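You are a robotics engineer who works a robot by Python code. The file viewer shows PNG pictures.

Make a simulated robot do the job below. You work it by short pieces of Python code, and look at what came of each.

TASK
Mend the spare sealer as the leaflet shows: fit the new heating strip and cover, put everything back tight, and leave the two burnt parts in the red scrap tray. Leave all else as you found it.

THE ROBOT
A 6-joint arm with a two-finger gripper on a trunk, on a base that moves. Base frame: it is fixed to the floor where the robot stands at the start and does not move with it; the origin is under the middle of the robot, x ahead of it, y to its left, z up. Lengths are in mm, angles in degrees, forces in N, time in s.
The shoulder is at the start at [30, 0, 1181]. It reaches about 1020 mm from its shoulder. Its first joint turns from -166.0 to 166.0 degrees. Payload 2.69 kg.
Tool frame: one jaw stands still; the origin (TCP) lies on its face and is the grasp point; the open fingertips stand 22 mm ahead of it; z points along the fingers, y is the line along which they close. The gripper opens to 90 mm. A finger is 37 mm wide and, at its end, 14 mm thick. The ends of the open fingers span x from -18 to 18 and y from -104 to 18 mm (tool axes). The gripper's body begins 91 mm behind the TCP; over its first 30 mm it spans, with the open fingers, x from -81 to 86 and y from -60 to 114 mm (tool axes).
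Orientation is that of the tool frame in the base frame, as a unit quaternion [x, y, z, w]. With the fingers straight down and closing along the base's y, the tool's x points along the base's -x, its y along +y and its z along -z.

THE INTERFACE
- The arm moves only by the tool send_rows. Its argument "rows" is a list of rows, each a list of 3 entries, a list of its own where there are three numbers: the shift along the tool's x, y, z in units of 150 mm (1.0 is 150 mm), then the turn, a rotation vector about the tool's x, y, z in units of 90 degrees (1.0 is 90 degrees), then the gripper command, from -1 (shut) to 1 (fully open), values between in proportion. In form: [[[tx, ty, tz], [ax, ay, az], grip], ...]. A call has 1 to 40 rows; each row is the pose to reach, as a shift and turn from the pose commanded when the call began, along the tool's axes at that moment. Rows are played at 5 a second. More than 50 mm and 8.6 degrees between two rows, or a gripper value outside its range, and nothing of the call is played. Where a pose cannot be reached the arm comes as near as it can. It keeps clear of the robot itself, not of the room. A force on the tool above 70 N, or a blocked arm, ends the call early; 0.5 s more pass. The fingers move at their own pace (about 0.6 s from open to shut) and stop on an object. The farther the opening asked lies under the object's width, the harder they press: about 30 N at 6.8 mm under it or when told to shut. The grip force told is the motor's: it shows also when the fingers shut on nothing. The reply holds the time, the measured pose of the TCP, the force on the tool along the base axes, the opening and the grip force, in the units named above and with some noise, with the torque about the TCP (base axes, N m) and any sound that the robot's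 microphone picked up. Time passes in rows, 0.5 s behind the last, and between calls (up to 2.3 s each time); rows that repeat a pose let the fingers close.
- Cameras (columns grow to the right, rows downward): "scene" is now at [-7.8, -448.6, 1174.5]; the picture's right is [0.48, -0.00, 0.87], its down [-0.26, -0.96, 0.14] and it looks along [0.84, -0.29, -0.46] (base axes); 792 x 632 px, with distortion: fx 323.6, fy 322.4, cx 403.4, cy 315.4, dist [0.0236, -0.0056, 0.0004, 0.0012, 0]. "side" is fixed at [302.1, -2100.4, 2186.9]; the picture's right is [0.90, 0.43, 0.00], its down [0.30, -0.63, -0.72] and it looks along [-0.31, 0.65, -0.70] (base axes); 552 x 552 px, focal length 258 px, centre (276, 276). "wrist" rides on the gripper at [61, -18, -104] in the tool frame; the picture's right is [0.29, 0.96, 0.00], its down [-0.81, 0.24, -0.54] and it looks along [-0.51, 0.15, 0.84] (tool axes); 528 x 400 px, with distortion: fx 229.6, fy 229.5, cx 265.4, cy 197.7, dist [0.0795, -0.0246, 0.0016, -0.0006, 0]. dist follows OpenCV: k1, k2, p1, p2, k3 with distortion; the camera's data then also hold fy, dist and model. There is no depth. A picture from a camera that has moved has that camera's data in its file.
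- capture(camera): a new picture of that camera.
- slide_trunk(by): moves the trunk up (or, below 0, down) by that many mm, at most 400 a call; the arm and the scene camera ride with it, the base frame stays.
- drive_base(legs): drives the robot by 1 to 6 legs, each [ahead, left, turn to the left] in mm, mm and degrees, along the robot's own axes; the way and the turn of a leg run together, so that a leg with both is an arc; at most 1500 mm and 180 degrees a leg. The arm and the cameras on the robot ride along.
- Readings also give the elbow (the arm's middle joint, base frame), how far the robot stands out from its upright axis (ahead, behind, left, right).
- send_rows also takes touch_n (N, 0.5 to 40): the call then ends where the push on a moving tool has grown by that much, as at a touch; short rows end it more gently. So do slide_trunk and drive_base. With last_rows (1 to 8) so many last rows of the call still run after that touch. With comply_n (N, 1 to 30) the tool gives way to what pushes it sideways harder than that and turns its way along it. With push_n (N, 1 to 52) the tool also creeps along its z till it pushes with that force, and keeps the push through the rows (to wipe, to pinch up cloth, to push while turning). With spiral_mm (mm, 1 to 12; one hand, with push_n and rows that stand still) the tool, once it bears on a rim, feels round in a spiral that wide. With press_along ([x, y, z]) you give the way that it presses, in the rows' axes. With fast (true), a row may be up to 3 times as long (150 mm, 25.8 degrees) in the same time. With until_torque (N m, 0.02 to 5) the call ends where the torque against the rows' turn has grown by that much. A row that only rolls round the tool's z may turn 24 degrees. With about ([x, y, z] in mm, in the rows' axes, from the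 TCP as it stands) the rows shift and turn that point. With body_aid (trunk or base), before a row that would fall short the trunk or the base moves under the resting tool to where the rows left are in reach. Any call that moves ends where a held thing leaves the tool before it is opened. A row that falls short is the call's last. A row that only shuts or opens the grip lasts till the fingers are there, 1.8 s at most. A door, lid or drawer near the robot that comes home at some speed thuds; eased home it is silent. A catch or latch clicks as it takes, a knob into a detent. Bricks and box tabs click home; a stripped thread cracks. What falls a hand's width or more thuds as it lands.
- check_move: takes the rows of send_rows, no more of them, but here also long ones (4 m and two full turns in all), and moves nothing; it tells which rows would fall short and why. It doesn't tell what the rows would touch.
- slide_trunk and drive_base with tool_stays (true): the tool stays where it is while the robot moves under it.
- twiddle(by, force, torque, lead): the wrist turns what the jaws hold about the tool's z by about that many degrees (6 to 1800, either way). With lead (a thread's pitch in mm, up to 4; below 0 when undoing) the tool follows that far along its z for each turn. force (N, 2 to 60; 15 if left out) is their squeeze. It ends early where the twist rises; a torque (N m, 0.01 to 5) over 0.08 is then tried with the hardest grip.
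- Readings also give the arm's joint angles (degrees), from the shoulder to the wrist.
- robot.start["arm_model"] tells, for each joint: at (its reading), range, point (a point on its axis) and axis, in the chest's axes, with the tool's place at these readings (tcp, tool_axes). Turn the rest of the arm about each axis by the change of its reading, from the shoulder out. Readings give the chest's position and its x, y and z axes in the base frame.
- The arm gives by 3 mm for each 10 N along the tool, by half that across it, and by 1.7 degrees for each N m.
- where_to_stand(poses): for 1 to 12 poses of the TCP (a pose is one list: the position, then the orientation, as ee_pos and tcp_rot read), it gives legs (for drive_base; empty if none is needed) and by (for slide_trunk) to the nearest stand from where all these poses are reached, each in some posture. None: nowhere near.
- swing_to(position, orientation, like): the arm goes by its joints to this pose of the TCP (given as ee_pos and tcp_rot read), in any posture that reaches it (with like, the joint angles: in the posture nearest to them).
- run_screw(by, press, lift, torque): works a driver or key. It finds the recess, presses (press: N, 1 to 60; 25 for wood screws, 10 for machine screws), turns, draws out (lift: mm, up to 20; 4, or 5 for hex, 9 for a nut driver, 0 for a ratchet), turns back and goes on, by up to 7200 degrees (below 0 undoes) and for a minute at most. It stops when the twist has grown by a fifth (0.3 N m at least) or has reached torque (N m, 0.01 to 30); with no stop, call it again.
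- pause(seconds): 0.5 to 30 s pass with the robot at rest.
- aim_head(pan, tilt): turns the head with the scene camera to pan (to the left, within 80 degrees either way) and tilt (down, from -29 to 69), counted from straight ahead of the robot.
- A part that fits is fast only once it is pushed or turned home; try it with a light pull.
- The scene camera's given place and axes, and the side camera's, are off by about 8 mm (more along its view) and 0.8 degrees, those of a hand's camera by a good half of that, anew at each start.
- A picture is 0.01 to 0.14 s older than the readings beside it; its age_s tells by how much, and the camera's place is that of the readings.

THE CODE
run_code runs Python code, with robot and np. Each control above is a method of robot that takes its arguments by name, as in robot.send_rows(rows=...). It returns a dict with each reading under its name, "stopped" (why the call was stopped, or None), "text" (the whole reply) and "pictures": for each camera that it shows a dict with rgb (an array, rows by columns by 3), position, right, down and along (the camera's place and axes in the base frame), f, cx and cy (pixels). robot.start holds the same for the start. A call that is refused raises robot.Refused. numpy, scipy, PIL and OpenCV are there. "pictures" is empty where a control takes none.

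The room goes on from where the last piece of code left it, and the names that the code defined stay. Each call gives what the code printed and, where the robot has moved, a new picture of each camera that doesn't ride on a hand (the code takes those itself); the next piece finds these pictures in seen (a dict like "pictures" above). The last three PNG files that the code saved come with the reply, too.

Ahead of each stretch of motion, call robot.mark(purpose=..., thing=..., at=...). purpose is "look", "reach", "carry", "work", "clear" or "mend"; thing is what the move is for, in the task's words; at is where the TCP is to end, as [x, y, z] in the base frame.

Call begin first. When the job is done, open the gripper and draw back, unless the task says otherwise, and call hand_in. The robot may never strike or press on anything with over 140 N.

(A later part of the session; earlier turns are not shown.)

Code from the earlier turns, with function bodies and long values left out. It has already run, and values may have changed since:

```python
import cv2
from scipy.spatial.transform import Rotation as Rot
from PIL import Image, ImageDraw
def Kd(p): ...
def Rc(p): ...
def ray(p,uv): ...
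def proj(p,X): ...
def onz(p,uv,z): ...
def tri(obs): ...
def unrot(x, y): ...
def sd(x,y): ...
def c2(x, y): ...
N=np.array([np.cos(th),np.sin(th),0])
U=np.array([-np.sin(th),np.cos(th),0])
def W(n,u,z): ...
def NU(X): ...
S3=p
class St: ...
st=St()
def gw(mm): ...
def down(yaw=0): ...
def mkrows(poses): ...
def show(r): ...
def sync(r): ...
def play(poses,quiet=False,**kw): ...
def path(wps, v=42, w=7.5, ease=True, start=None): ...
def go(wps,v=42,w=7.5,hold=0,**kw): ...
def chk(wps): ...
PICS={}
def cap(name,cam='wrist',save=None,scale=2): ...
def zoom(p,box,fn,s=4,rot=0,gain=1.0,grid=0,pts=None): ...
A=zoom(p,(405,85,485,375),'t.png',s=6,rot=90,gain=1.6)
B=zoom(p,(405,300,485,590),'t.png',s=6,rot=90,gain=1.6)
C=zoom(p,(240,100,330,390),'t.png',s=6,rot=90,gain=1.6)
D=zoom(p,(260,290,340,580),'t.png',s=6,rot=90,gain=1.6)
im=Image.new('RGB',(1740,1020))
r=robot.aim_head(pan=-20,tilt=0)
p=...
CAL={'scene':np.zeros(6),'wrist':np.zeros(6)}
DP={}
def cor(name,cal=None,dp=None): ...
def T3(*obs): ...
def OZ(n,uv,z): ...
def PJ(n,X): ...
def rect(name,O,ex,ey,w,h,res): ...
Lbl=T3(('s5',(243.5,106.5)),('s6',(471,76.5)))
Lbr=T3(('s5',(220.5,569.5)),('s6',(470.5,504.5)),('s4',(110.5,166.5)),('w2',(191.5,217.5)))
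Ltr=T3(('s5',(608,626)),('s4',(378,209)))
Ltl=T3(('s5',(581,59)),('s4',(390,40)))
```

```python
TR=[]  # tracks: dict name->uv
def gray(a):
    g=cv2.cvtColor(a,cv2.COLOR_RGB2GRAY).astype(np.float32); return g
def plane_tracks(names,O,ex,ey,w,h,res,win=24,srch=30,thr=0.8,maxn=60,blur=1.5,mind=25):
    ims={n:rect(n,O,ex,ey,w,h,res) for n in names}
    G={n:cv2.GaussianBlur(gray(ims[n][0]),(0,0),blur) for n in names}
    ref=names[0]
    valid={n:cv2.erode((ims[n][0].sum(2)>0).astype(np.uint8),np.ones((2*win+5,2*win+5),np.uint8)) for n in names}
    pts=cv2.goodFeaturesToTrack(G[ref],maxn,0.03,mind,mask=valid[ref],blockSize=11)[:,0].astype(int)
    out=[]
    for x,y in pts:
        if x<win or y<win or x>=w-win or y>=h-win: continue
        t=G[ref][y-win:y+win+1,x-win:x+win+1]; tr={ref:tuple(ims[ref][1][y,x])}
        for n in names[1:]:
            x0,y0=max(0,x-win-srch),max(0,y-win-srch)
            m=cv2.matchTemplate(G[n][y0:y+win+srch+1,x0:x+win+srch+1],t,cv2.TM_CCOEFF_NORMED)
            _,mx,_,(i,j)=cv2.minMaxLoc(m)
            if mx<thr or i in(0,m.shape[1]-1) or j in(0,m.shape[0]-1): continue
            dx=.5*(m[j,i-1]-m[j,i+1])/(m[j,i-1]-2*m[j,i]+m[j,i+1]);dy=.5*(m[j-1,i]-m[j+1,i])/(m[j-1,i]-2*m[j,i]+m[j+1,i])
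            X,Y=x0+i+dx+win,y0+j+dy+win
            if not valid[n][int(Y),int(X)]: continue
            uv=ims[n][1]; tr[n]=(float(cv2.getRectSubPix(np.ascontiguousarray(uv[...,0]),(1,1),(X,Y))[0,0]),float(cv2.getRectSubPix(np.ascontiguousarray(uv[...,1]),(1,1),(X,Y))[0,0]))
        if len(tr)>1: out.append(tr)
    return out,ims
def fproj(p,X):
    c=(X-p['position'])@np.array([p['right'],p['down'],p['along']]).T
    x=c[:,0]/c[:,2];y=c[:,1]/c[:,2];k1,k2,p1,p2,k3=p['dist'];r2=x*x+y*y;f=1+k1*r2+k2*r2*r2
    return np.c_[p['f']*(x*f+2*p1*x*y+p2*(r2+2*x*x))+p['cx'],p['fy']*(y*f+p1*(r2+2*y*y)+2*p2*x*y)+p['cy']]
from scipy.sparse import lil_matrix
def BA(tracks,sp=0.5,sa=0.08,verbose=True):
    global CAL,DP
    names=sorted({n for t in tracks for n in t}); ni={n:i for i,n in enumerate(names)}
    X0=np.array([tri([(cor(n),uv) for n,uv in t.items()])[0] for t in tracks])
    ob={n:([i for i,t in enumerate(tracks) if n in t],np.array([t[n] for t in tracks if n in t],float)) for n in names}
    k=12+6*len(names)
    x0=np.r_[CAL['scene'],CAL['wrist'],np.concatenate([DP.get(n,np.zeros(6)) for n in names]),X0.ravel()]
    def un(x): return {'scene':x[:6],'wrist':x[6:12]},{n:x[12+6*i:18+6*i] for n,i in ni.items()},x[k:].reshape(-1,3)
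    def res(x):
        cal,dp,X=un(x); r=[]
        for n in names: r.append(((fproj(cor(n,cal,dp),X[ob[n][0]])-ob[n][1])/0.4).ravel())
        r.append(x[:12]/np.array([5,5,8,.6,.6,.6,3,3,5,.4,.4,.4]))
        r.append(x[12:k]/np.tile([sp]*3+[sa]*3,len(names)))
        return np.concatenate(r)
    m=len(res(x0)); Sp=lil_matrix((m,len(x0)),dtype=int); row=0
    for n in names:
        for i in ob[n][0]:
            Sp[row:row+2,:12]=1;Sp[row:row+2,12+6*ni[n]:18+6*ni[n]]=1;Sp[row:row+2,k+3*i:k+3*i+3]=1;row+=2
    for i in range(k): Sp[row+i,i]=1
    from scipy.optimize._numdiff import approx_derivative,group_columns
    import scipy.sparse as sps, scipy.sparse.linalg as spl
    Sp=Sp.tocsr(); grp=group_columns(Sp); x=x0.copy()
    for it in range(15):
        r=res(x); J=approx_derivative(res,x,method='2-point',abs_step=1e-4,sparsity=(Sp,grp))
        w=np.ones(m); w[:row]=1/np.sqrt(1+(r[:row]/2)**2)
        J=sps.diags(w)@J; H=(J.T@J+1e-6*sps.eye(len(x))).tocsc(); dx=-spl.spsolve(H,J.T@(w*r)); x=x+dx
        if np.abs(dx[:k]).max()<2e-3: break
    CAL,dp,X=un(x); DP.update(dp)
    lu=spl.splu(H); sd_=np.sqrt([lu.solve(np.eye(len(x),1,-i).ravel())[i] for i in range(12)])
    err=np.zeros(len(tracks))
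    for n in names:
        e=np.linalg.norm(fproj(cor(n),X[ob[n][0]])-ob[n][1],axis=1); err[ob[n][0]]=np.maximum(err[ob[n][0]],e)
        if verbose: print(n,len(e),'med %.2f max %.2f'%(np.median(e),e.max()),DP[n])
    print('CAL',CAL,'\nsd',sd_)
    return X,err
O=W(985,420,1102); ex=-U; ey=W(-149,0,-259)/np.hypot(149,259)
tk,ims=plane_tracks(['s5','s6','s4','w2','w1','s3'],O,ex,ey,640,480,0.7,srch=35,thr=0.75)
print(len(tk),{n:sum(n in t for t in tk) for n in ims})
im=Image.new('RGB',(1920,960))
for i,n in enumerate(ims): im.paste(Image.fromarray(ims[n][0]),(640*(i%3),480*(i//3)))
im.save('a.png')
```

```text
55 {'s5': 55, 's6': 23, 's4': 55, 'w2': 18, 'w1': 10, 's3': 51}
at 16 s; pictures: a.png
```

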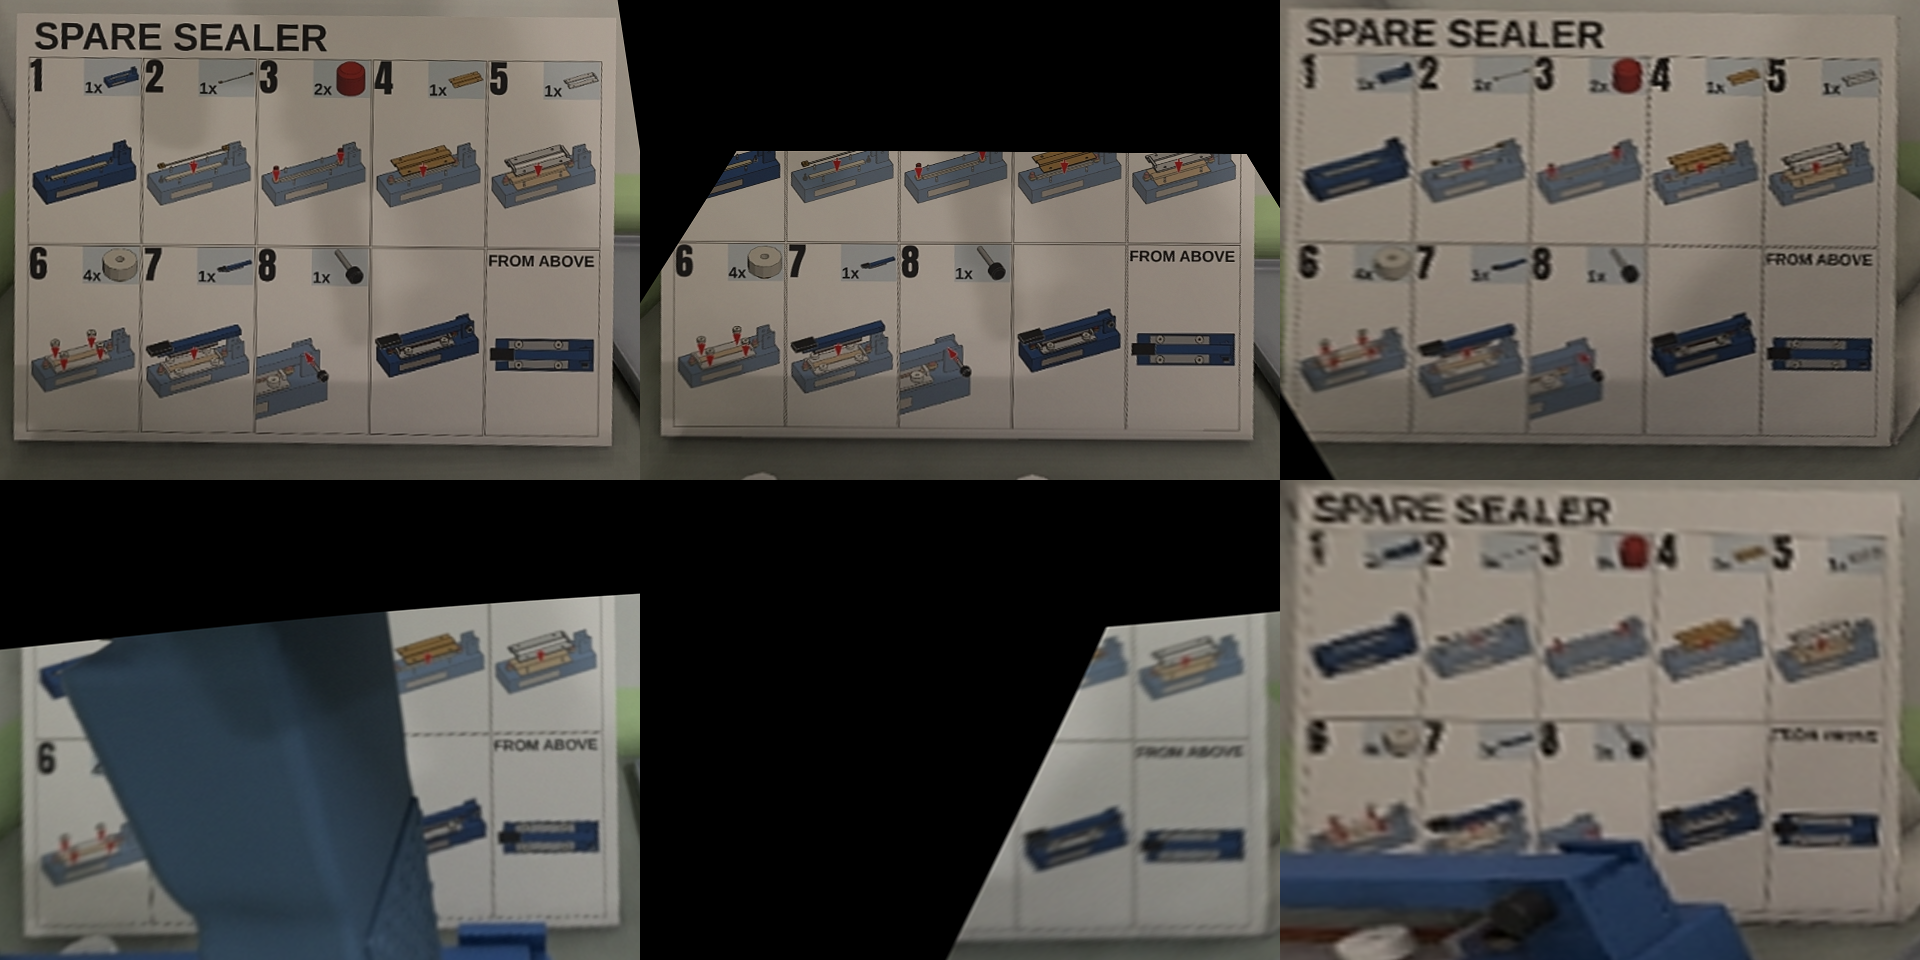

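```python
MAN={'FR':{'s6':(329.8,347.7),'w2':(320.7,190.7)},'FL':{'s6':(330.8,138.5),'w2':(415.2,213.3)},
 'BR':{'s6':(430,344.5),'s5':(144.5,391)},'BL':{'s6':(430.8,156.8),'s5':(160.5,173.5)},
 'cheekBR':{'s6':(437.2,540.0),'w2':(220.6,223.6)},'frameFL':{'s6':(310.2,96.5),'w2':(436.2,205.5)},
 }
tf,imf=plane_tracks(['w2','s6','w1'],W(0,700,0),-U,N,700,400,2.0,srch=25,thr=0.8,win=20,blur=2)
print(len(tf),{n:sum(n in t for t in tf) for n in imf})
im=Image.new('RGB',(2100,400))
for i,n in enumerate(imf): im.paste(Image.fromarray(imf[n][0]),(700*i,0))
im.save('a.png')
zoom(PICS['w1'],(90,20,340,240),'b.png',s=6,gain=1.2,grid=10)
zoom(PICS['s3'],(170,380,390,632),'c.png',s=6,gain=1.5,grid=10)
TR=list(MAN.values())+tk
X,err=BA(TR)
for k,x in zip(MAN,X): print(k,NU(x))
print(np.sort(err)[-15:])
```

```text
13 {'w2': 13, 's6': 0, 'w1': 13}
s3 51 med 0.07 max 0.21 [ 0.04 -0.03  0.01 -0.   -0.   -0.03]
s4 55 med 0.05 max 0.27 [ 0.05 -0.02  0.04 -0.01 -0.    0.01]
s5 57 med 0.03 max 0.16 [-0.09  0.11 -0.05  0.01  0.01  0.01]
s6 29 med 0.04 max 0.19 [-0.   -0.1  -0.    0.01 -0.01 -0.  ]
w1 10 med 0.08 max 0.16 [-0.   -0.02 -0.01 -0.02 -0.01 -0.  ]
w2 22 med 0.19 max 11.37 [ 0.    0.05  0.02  0.03  0.   -0.03]
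CAL {'scene': array([-1.82,  6.53,  6.  ,  0.19, -0.24, -0.68]), 'wrist': array([ 1.22,  0.14, -0.37, -0.15, -0.23,  0.68])} 
sd [1.25 2.25 1.22 0.08 0.12 0.11 2.29 1.4  1.45 0.18 0.11 0.12]
FR [688.81 149.14 900.82]
FL [688.52 278.78 900.75]
BR [756.98 149.44 900.  ]
BL [757.02 280.34 898.91]
cheekBR [747.2   38.96 932.36]
frameFL [677.15 311.14 886.05]
[ 0.19  0.19  0.19  0.2   0.2   0.21  0.21  0.23  0.25  0.26  0.27  0.4   0.57  8.02 11.37]
at 16 s; pictures: b.png, c.png
```

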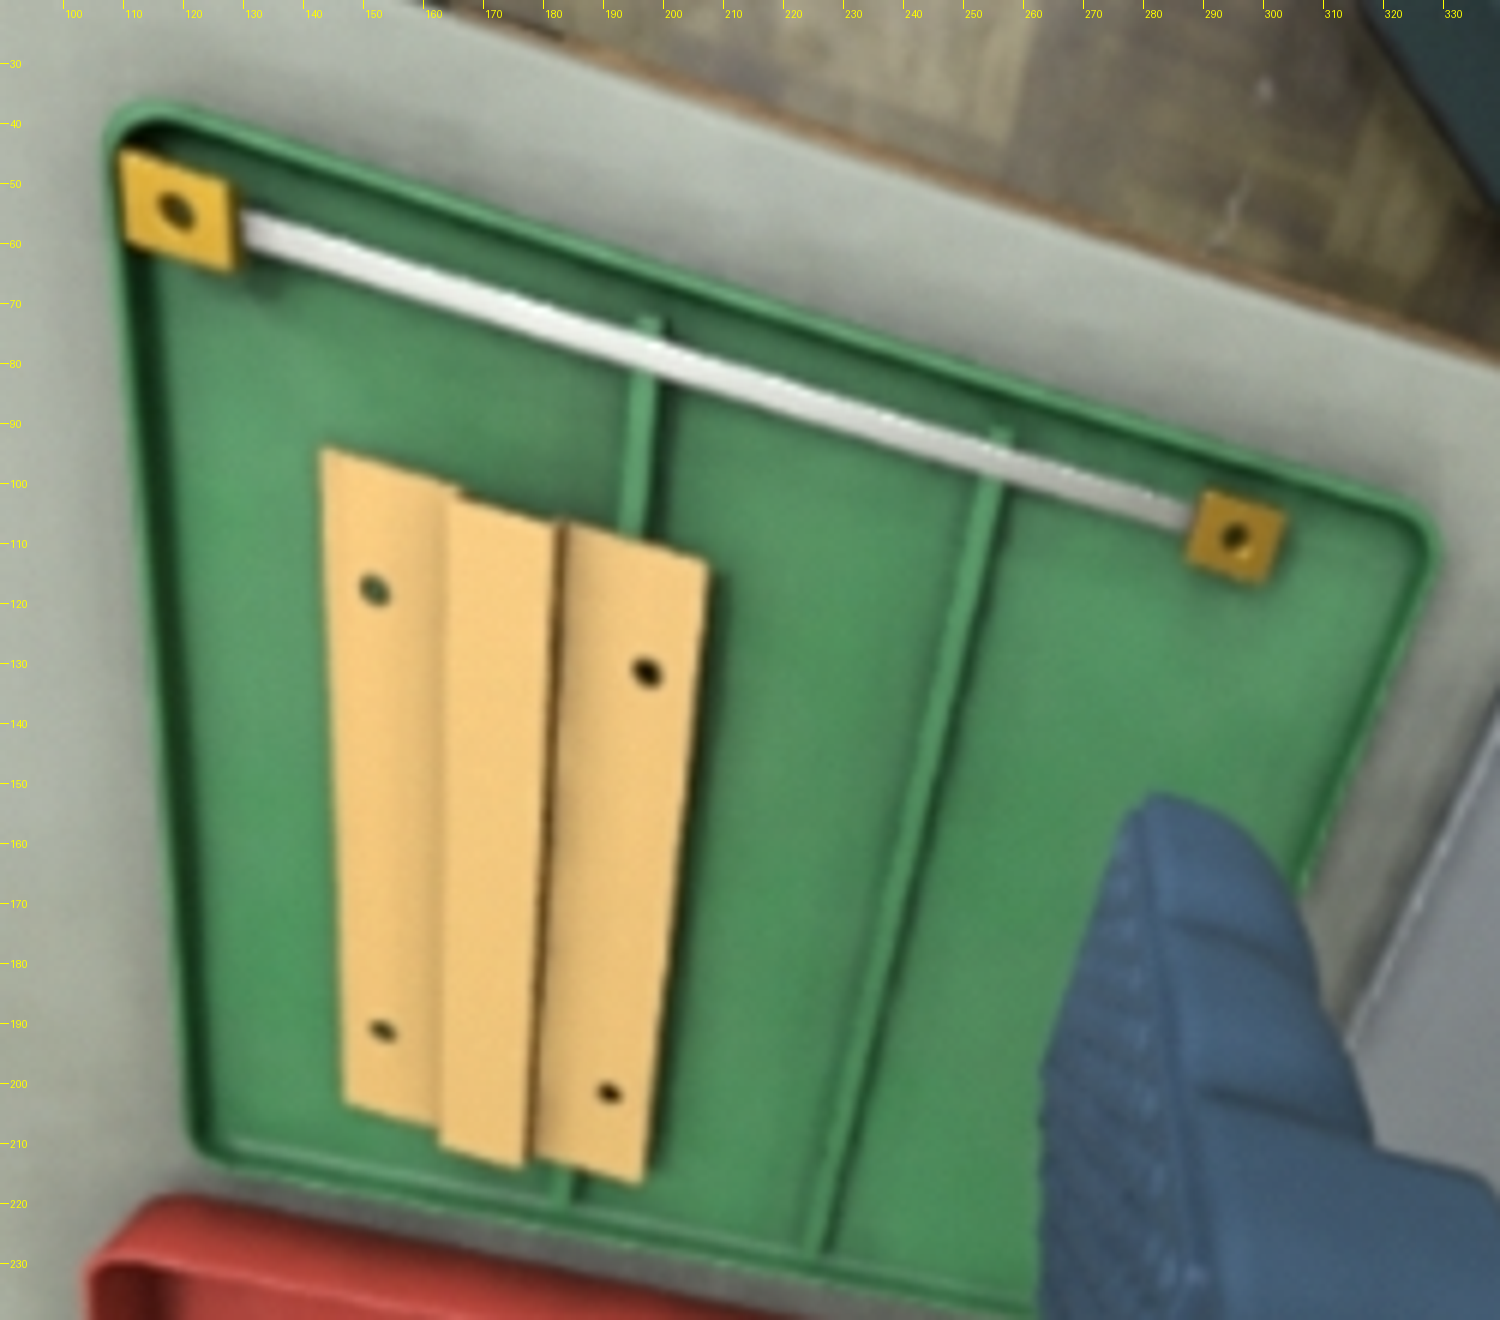

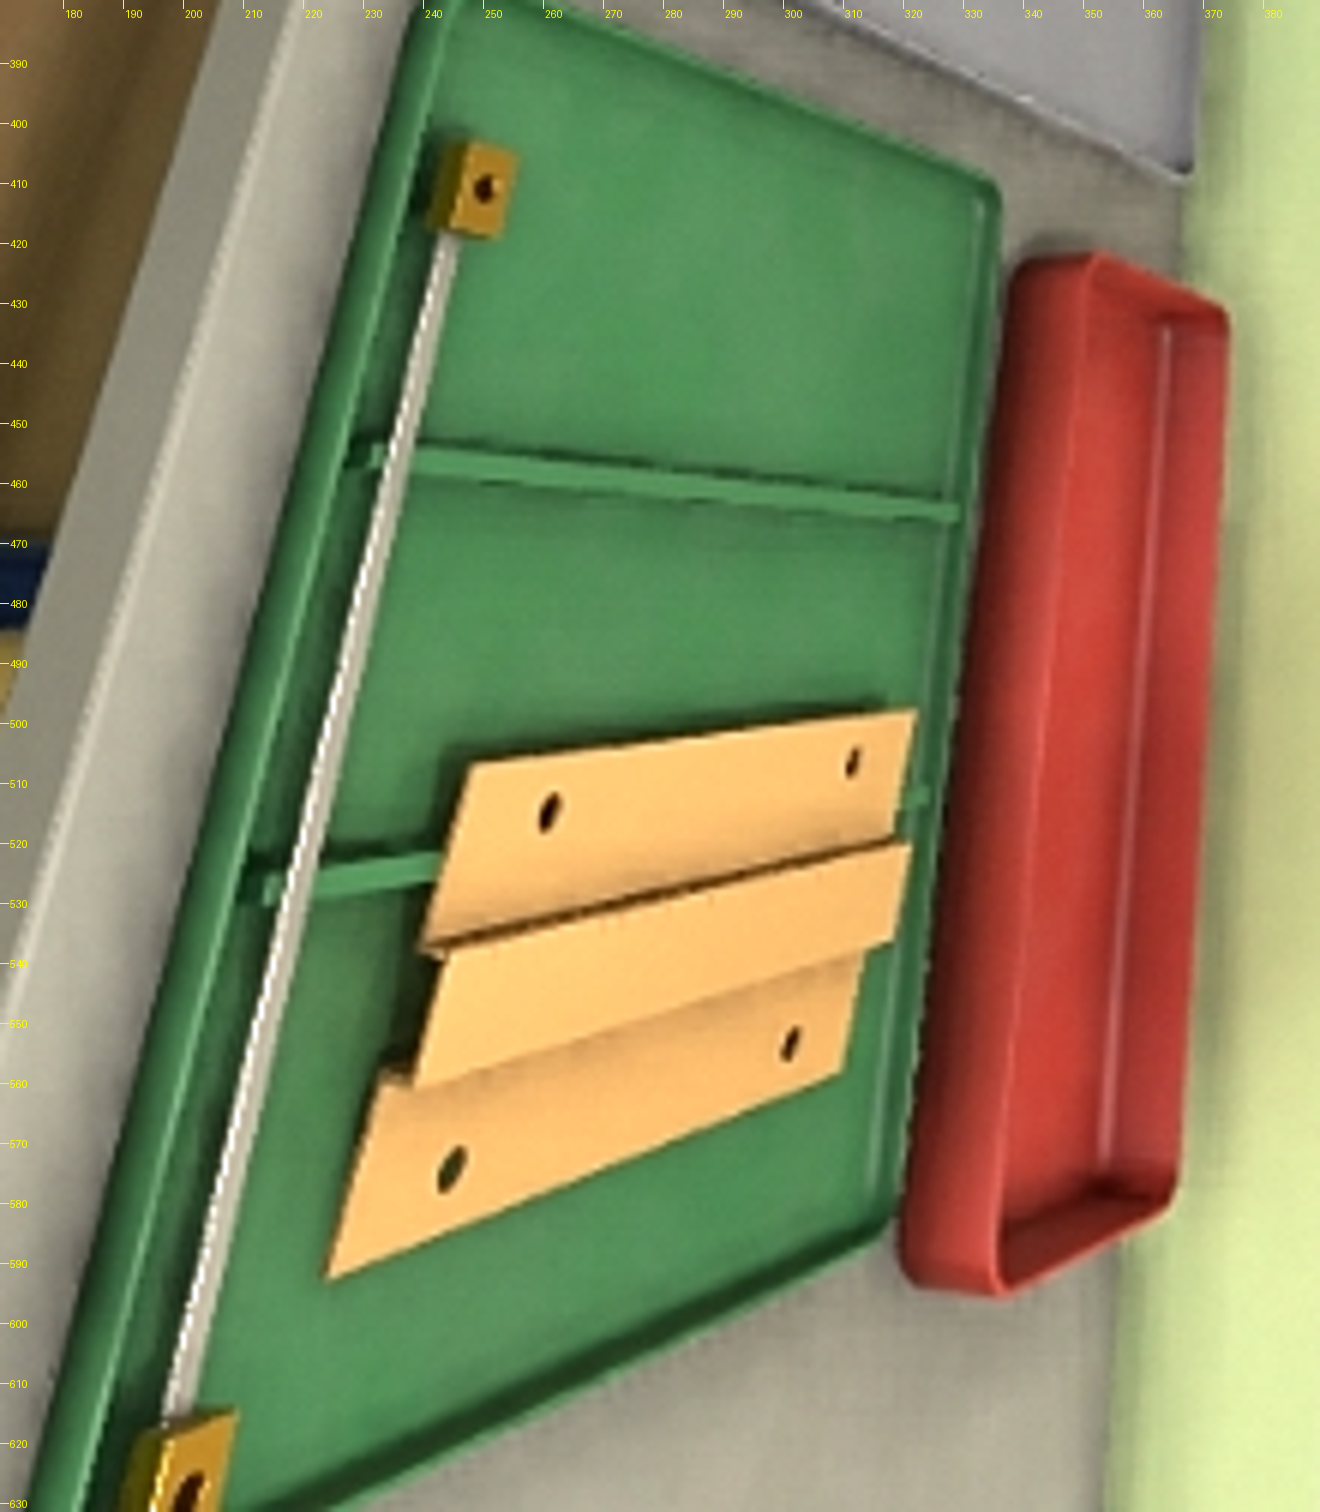

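```python
def zp(box,s,x,y): return (box[0]+x/s-.5,box[1]+y/s-.5)
b1=(90,20);b3=(170,380)
MAN.update({'cvA':{'w1':zp(b1,6,374,590),'s3':zp(b3,6,452,1169)},'cvB':{'w1':zp(b1,6,647,673),'s3':zp(b3,6,549,812)},
'cvC':{'w1':zp(b1,6,383,1031),'s3':zp(b3,6,791,1043)},'cvD':{'w1':zp(b1,6,610,1093),'s3':zp(b3,6,852,762)},
'cv1':{'w1':zp(b1,6,320,445),'s3':zp(b3,6,326,1280)},'cv2':{'w1':zp(b1,6,711,565),'s3':zp(b3,6,470,765)},
'cv3':{'w1':zp(b1,6,345,1103),'s3':zp(b3,6,842,1072)},'cv4':{'w1':zp(b1,6,645,1186),'s3':zp(b3,6,918,708)},
'rd1':{'w1':zp(b1,6,447,497),'s3':zp(b3,6,414,1090)},'rd2':{'w1':zp(b1,6,557,525),'s3':zp(b3,6,450,950)},
'rd3':{'w1':zp(b1,6,438,1146),'s3':zp(b3,6,893,940)},'rd4':{'w1':zp(b1,6,525,1170),'s3':zp(b3,6,912,843)},
'stL':{'w1':zp(b1,6,1234,537),'s3':zp(b3,6,485,188)},'stR':{'w1':zp(b1,6,176,212),'s3':zp(b3,6,188,1494)}})
tk=[t for t,e in zip(tk,err[6:]) if e<1]
TR=list(MAN.values())+tk
X,err=BA(TR)
for k,x,e in zip(MAN,X,err): print(k,NU(x),round(e,2))
def toolcam(name):
    p=cor(name); R=Rot.from_quat(PICS[name]['q']); q=dict(p)
    q['position']=R.inv().apply(p['position']-PICS[name]['ee'])
    for k in('right','down','along'): q[k]=R.inv().apply(p[k])
    return q
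def onplane(p,uv,ax,val):
    o,v=ray(p,uv); return o+v*(val-o[ax])/v[ax]
tc=toolcam('w2'); print(tc['position'])
for uv in [(279,154),(289.5,232),(264,287),(263,200),(276,157)]: print(uv,onplane(tc,uv,1,0))
A=zoom(PICS['w1'],(0,70,200,400),'t.png',s=4,gain=1.8,grid=10);B=zoom(PICS['w2'],(0,70,200,400),'t.png',s=4,gain=1.8,grid=10)
im=Image.new('RGB',(1600,1320));im.paste(A,(0,0));im.paste(B,(800,0));im.save('a.png')
zoom(PICS['w1'],(240,140,430,400),'b.png',s=5,gain=1.8,grid=10)
sdp=robot.capture(camera='side')['pictures']['side']
zoom(sdp,(400,180,480,280),'c.png',s=12,gain=1.3)
```

```text
s3 64 med 0.08 max 0.42 [ 0.2  -0.01 -0.02  0.01 -0.01 -0.03]
s4 53 med 0.05 max 0.27 [-0.03 -0.04  0.03 -0.   -0.    0.02]
s5 55 med 0.03 max 0.18 [-0.17  0.13  0.01 -0.    0.02  0.01]
s6 28 med 0.05 max 0.20 [ 0.02 -0.09 -0.02 -0.   -0.    0.01]
w1 24 med 0.10 max 0.49 [-0.17 -0.13  0.05 -0.03 -0.01 -0.01]
w2 20 med 0.15 max 0.56 [ 0.16  0.15 -0.05  0.03 -0.   -0.02]
CAL {'scene': array([-2.01,  7.17,  6.1 ,  0.21, -0.26, -0.68]), 'wrist': array([ 0.57, -0.56, -0.51, -0.17, -0.23,  0.67])} 
sd [1.22 2.22 1.19 0.08 0.12 0.1  2.21 1.33 1.32 0.16 0.11 0.11]
FR [688.64 148.54 900.52] 0.2
FL [688.34 278.28 900.4 ] 0.09
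BR [756.84 148.84 899.74] 0.2
BL [756.82 279.75 898.72] 0.0
cheekBR [747.07  38.34 932.09] 0.21
frameFL [676.95 310.67 885.7 ] 0.02
cvA [ 685.79 -635.12  828.58] 0.15
cvB [ 684.39 -567.74  837.22] 0.04
cvC [ 816.16 -630.95  828.62] 0.07
cvD [ 814.17 -563.51  837.7 ] 0.0
cv1 [ 656.16 -647.82  826.68] 0.1
cv2 [ 654.26 -556.44  837.05] 0.31
cv3 [ 846.68 -641.84  827.48] 0.12
cv4 [ 845.59 -549.91  839.07] 0.47
rd1 [ 655.92 -615.71  838.9 ] 0.02
rd2 [ 654.08 -590.74  842.11] 0.26
rd3 [ 845.17 -609.94  840.32] 0.12
rd4 [ 846.97 -585.2   841.48] 0.49
stL [ 612.74 -437.51  842.1 ] 0.2
stR [ 614.76 -667.78  842.4 ] 0.31
[  61.77  -18.28 -103.8 ]
(279, 154) [23.61  0.    0.49]
(289.5, 232) [ 23.11   0.   -55.34]
(264, 287) [ -2.63   0.   -54.39]
(263, 200) [-4.76  0.    1.9 ]
(276, 157) [19.63  0.    6.04]
at 16 s; pictures: a.png, b.png, c.png
```

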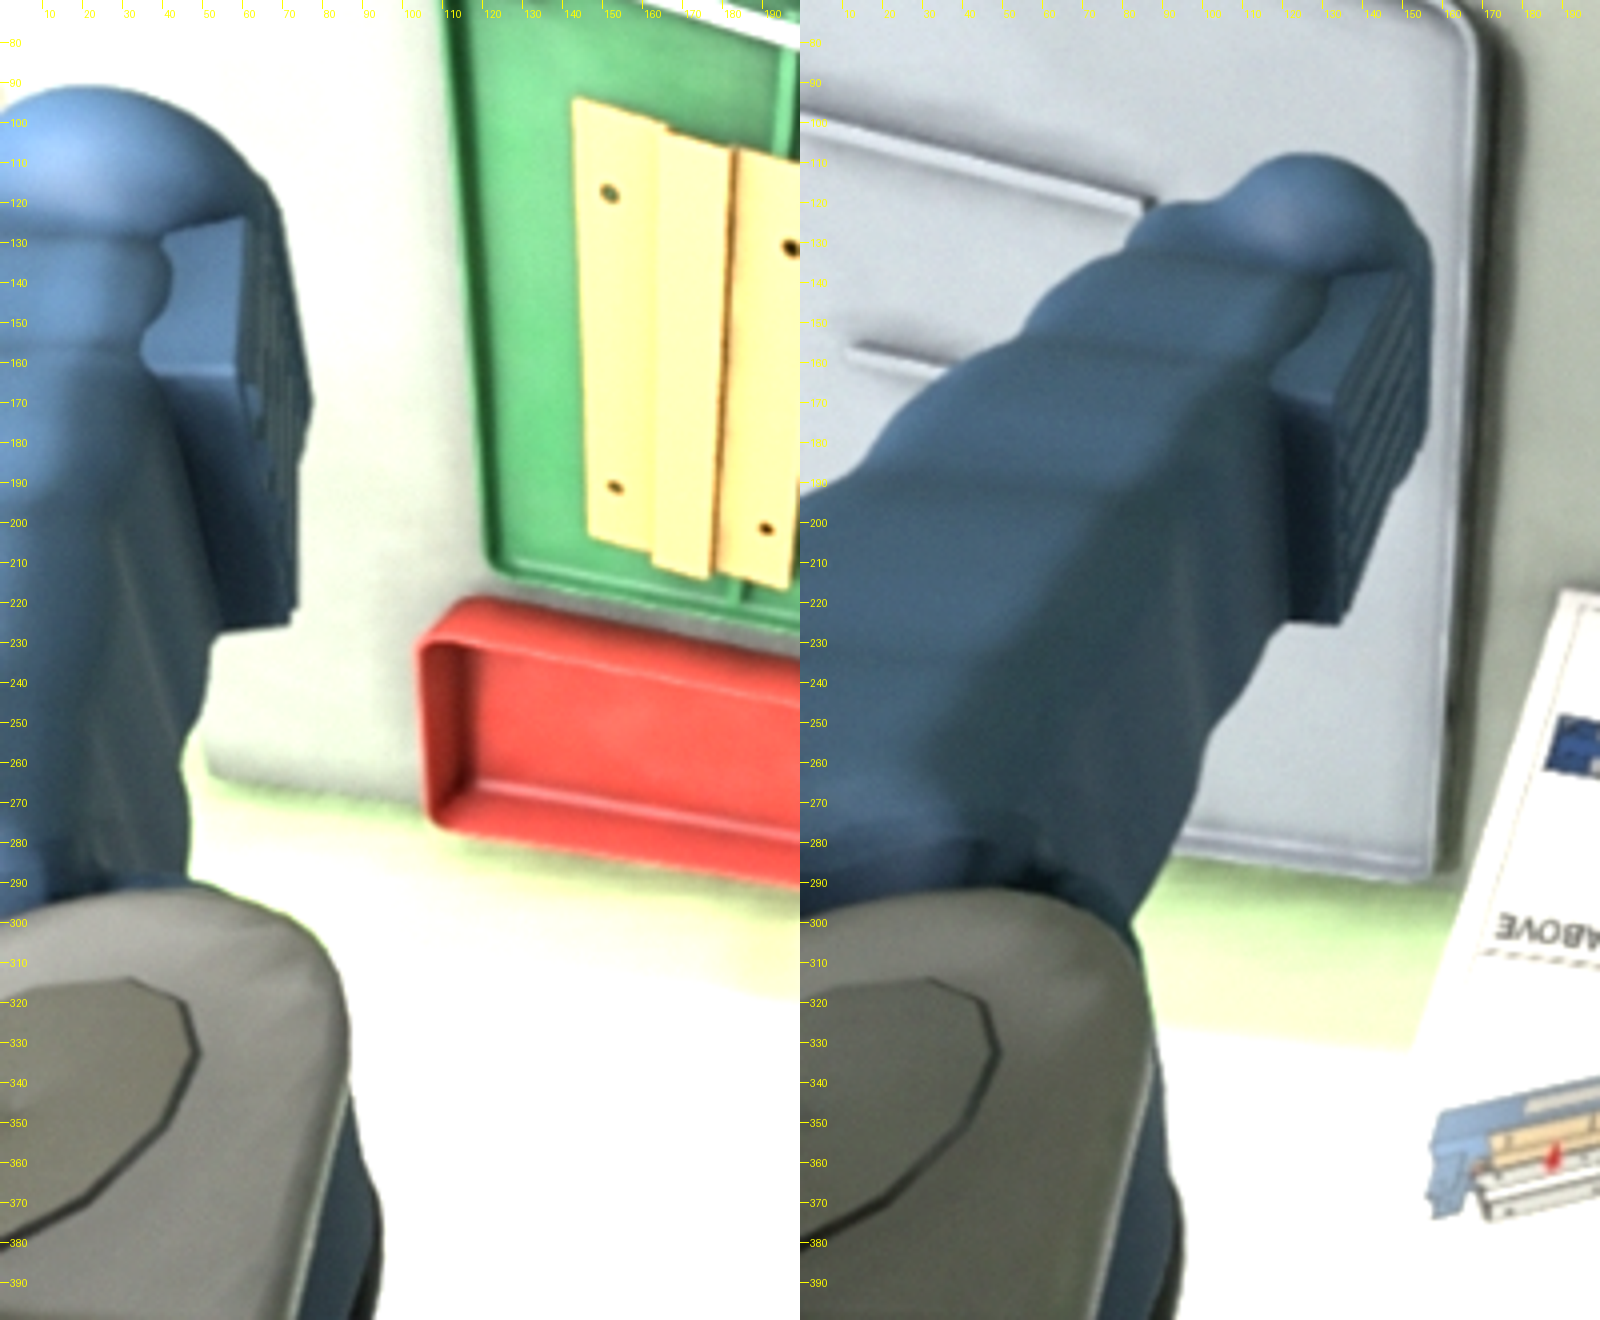

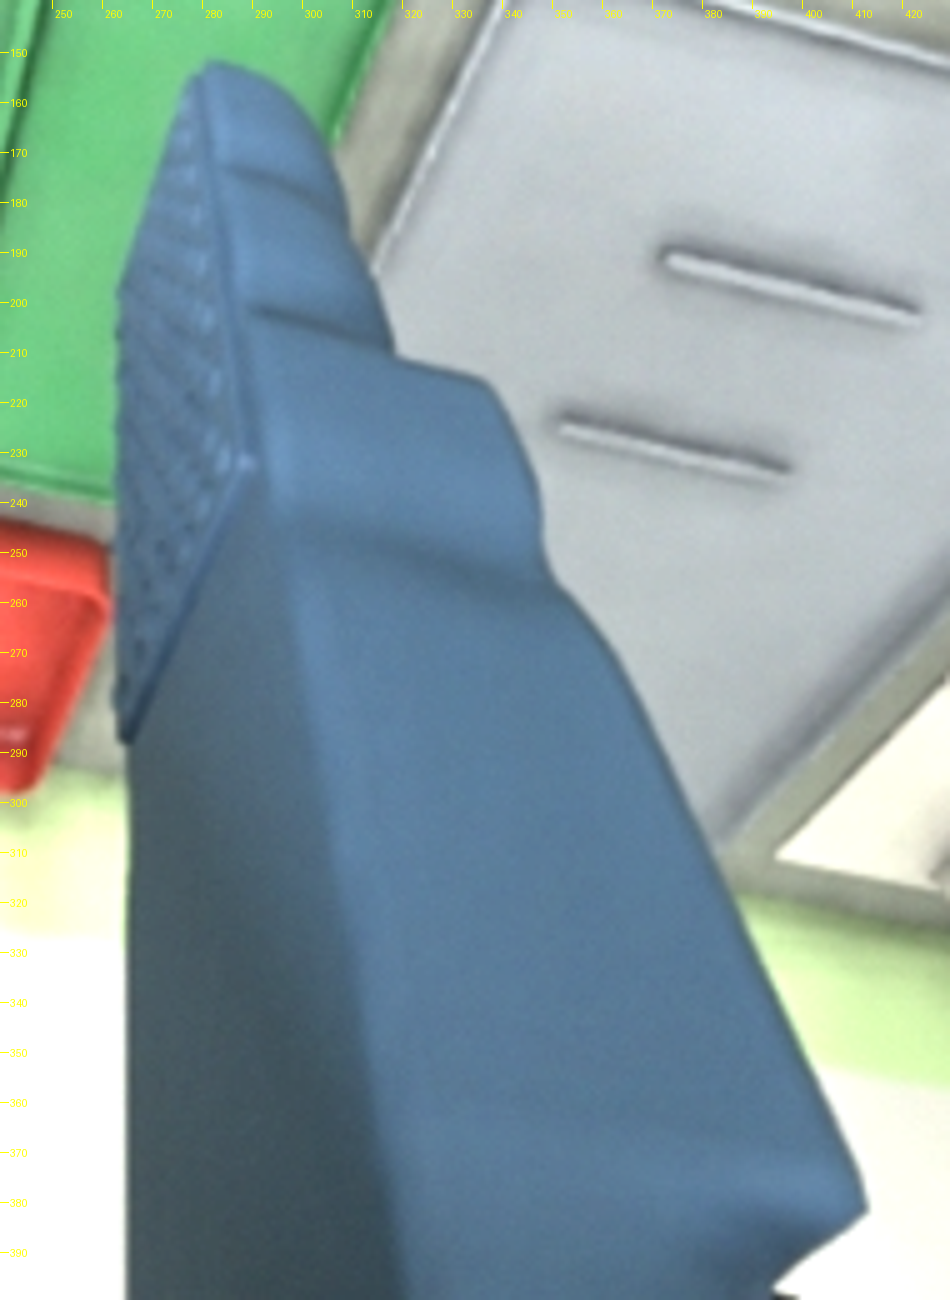

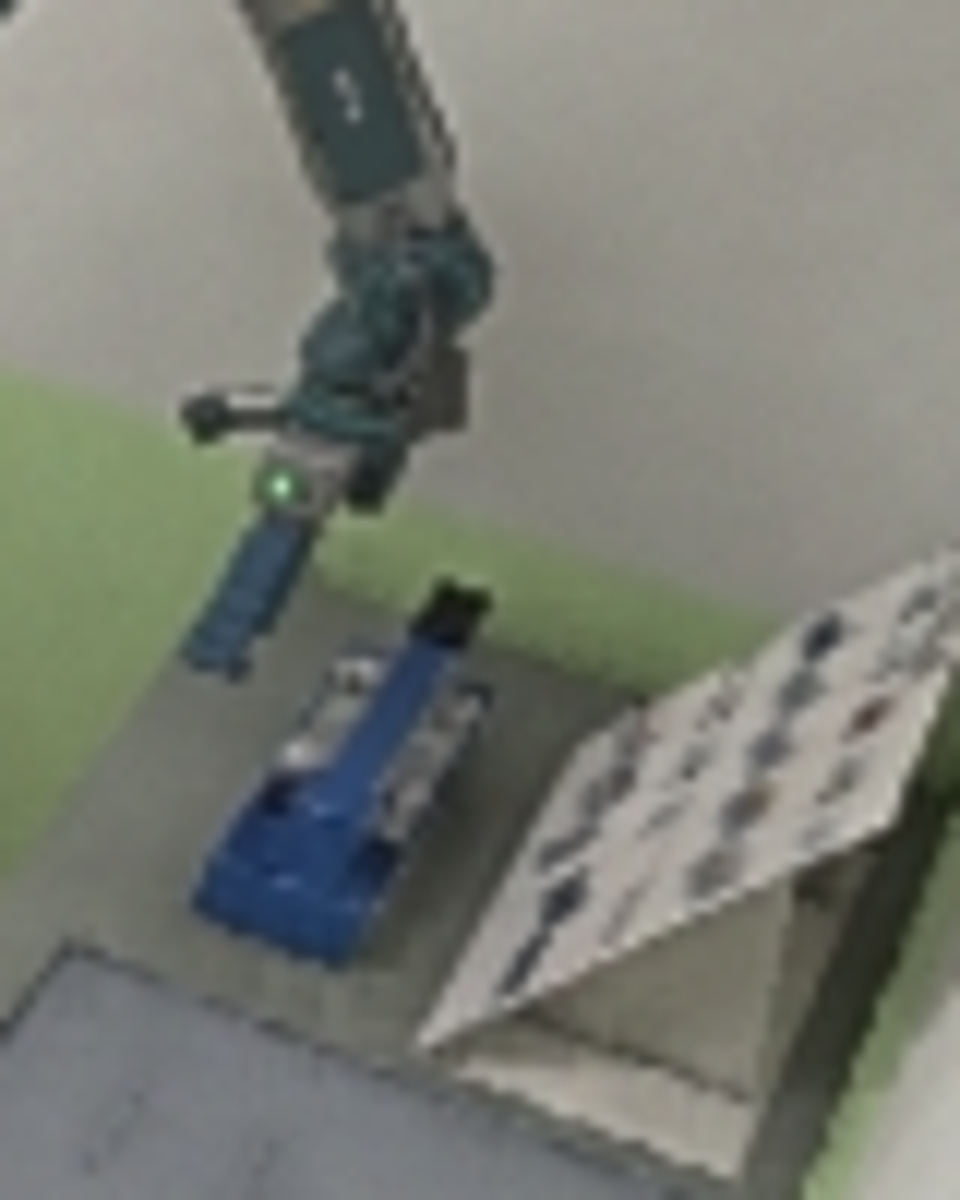

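```python
def sym(tc,a,b):
    o,va=ray(tc,a);_,vb=ray(tc,b)
    # o+s va and o+t vb mirrored in x
    A=np.array([[va[0],vb[0]],[va[1],-vb[1]],[va[2],-vb[2]]]);bb=np.array([-2*o[0],0,0])
    s,t=np.linalg.lstsq(A,bb,rcond=None)[0]; return o+s*va,o+t*vb
t1=toolcam('w1');t2=toolcam('w2')
print('90 tip',sym(t1,(60.5,123.5),(77,169)),'\n90 base',sym(t1,(59.5,163),(73,223)))
print('60 tip',sym(t2,(149.5,137),(156,181)),'\n60 base',sym(t2,(132.5,168),(135,224.5)))
print('fixed',sym(t2,(289.5,232),(264,287)),sym(t2,(278,154),(263,199)))
print('fixed pad x',sym(t2,(286,235),(264,283)))
b6=(280,300)
zc=932
for nm,q in dict(fc1=(463,1096),fc2=(462,1570),fc3=(534,1087),fc4=(534,1552),bc1=(884,1020),bc2=(884,1462),bc3=(945,1014),bc4=(947,1443)).items(): print(nm,OZ('s6',zp(b6,6,*q),zc))
print('arm end',T3(('s6',zp(b6,6,842,1337)),('w2',zp((200,120),6,180,583))),T3(('s6',zp(b6,6,546,1408)),('w2',zp((200,120),6,201,475))))
print('knob centre',T3(('s6',zp(b6,6,340,1238)),('w2',zp((200,120),6,306,377))),T3(('s3',zp((300,100),10,522,935)),('w2',zp((200,120),6,306,377))),T3(('s6',zp(b6,6,340,1238)),('s3',zp((300,100),10,522,935))))
print('base corner top',T3(('s6',zp(b6,6,140,1268)),('w2',zp((200,120),6,226,183)),('s3',zp((300,100),10,311,1003))))
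print('base corner bot',T3(('w2',zp((200,120),6,238,98)),('s3',zp((300,100),10,115,1048))))
print('rib',T3(('w1',(372.5,191)),('s3',(310,284))),T3(('w1',(423,202.5)),('s3',(309.5,283.5))),T3(('w1',(423,202.5)),('w2',(87,122))),T3(('w1',(397.5,233.5)),('w2',(12,157.5))))
```

```text
90 tip (array([ 10.99, -91.94,  -3.82]), array([-10.93, -89.7 ,  -2.22])) 
90 base (array([ 12.76, -71.71, -34.94]), array([-12.76, -71.35, -34.67]))
60 tip (array([ 12.29, -60.97,   6.36]), array([-12.2 , -57.85,   7.53])) 
60 base (array([ 13.56, -53.82, -26.42]), array([-13.56, -53.32, -26.19]))
fixed (array([ 14.94,   3.87, -45.09]), array([-14.94,   3.49, -44.95])) (array([15.98,  3.03, 20.92]), array([-15.98,   3.08,  20.91]))
fixed pad x (array([ 13.06,   3.3 , -44.72]), array([-13.06,   2.96, -44.6 ]))
fc1 [699.55  79.21 932.  ]
fc2 [699.87  37.76 932.  ]
fc3 [706.02  78.94 932.  ]
fc4 [706.38  37.73 932.  ]
bc1 [740.46  79.71 932.  ]
bc2 [740.61  37.9  932.  ]
bc3 [746.93  79.32 932.  ]
bc4 [747.25  38.22 932.  ]
arm end (array([738.61,  46.65, 926.21]), [0.1, 0.1]) (array([709.74,  46.18, 927.8 ]), [1.5, 1.5])
knob centre (array([691.11,  60.43, 917.63]), [0.2, 0.2]) (array([691.4 ,  60.89, 915.71]), [0.9, 0.9]) (array([690.58,  60.11, 916.02]), [0.7, 0.7])
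base corner top (array([675.25,  36.95, 873.59]), [0.6, 0.6, 0.5])
base corner bot (array([673.43,  35.61, 824.6 ]), [0.6, 0.6])
rib (array([ 706.89, -204.88,  824.63]), [41.0, 41.0]) (array([ 706.28, -159.47,  832.26]), [0.2, 0.2]) (array([ 708.63, -156.23,  829.59]), [1.1, 1.1]) (array([ 752.42, -207.83,  881.86]), [0.5, 0.5])
at 16 s; pictures: none, as the robot has not moved
```

```python
for x in (18,12,6):
    print(x,[onplane(t2,uv,0,x)[1:].round(0).tolist() for uv in [(127,108),(145,113),(155,128),(110,117),(90,123),(56,152)]])
for x in (18,12,6):
    print(x,[onplane(t1,uv,0,x)[1:].round(0).tolist() for uv in [(22,91),(45,97),(65,115),(0,96)]])
def ortho(name,z,n0,n1,u0,u1,res,fn=None,gain=1.5,step=20,pts=None):
    w=int((u1-u0)/res);h=int((n1-n0)/res)
    a,_=rect(name,W(n1,u1,z),-U,-N,w,h,res)
    im=Image.fromarray(np.clip(a.astype(float)*gain,0,255).astype(np.uint8)); d=ImageDraw.Draw(im)
    for u in range(int(np.ceil(u0/step))*step,int(u1),step):
        x=(u1-u)/res; d.line([(x,0),(x,10)],fill='yellow'); d.text((x+2,10),str(u),fill='yellow')
        for n in range(int(np.ceil(n0/step))*step,int(n1),step):
            y=(n1-n)/res; d.point([(x,y),(x+1,y),(x-1,y),(x,y+1),(x,y-1)],fill='cyan')
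    for n in range(int(np.ceil(n0/step))*step,int(n1),step):
        y=(n1-n)/res; d.line([(0,y),(10,y)],fill='yellow'); d.text((12,y-5),str(n),fill='yellow')
    if pts is not None:
        for q in pts:
            x=(u1-q[1])/res;y=(n1-q[0])/res; d.ellipse([x-2,y-2,x+2,y+2],fill=(0,255,0))
    if fn: im.save(fn)
    return im
ortho('w1',828,540,1120,-740,40,0.6,'a.png',gain=1.1,step=50)
ortho('s3',828,540,1120,-740,40,0.6,'b.png',gain=1.4,step=50)
ortho('s6',916,660,790,20,400,0.22,'c.png',gain=1.8,step=10)
```

```text
18 [[-77.0, 20.0], [-69.0, 21.0], [-58.0, 5.0], [-76.0, 3.0], [-77.0, -8.0], [-71.0, -35.0]]
12 [[-85.0, 38.0], [-76.0, 38.0], [-64.0, 20.0], [-84.0, 18.0], [-85.0, 5.0], [-78.0, -25.0]]
6 [[-93.0, 55.0], [-83.0, 55.0], [-69.0, 35.0], [-92.0, 33.0], [-93.0, 18.0], [-86.0, -16.0]]
18 [[-108.0, 2.0], [-100.0, 2.0], [-85.0, -10.0], [-108.0, -8.0]]
12 [[-121.0, 17.0], [-112.0, 17.0], [-95.0, 3.0], [-120.0, 5.0]]
6 [[-133.0, 32.0], [-123.0, 32.0], [-104.0, 17.0], [-133.0, 19.0]]
at 16 s; pictures: a.png, b.png, c.png
```

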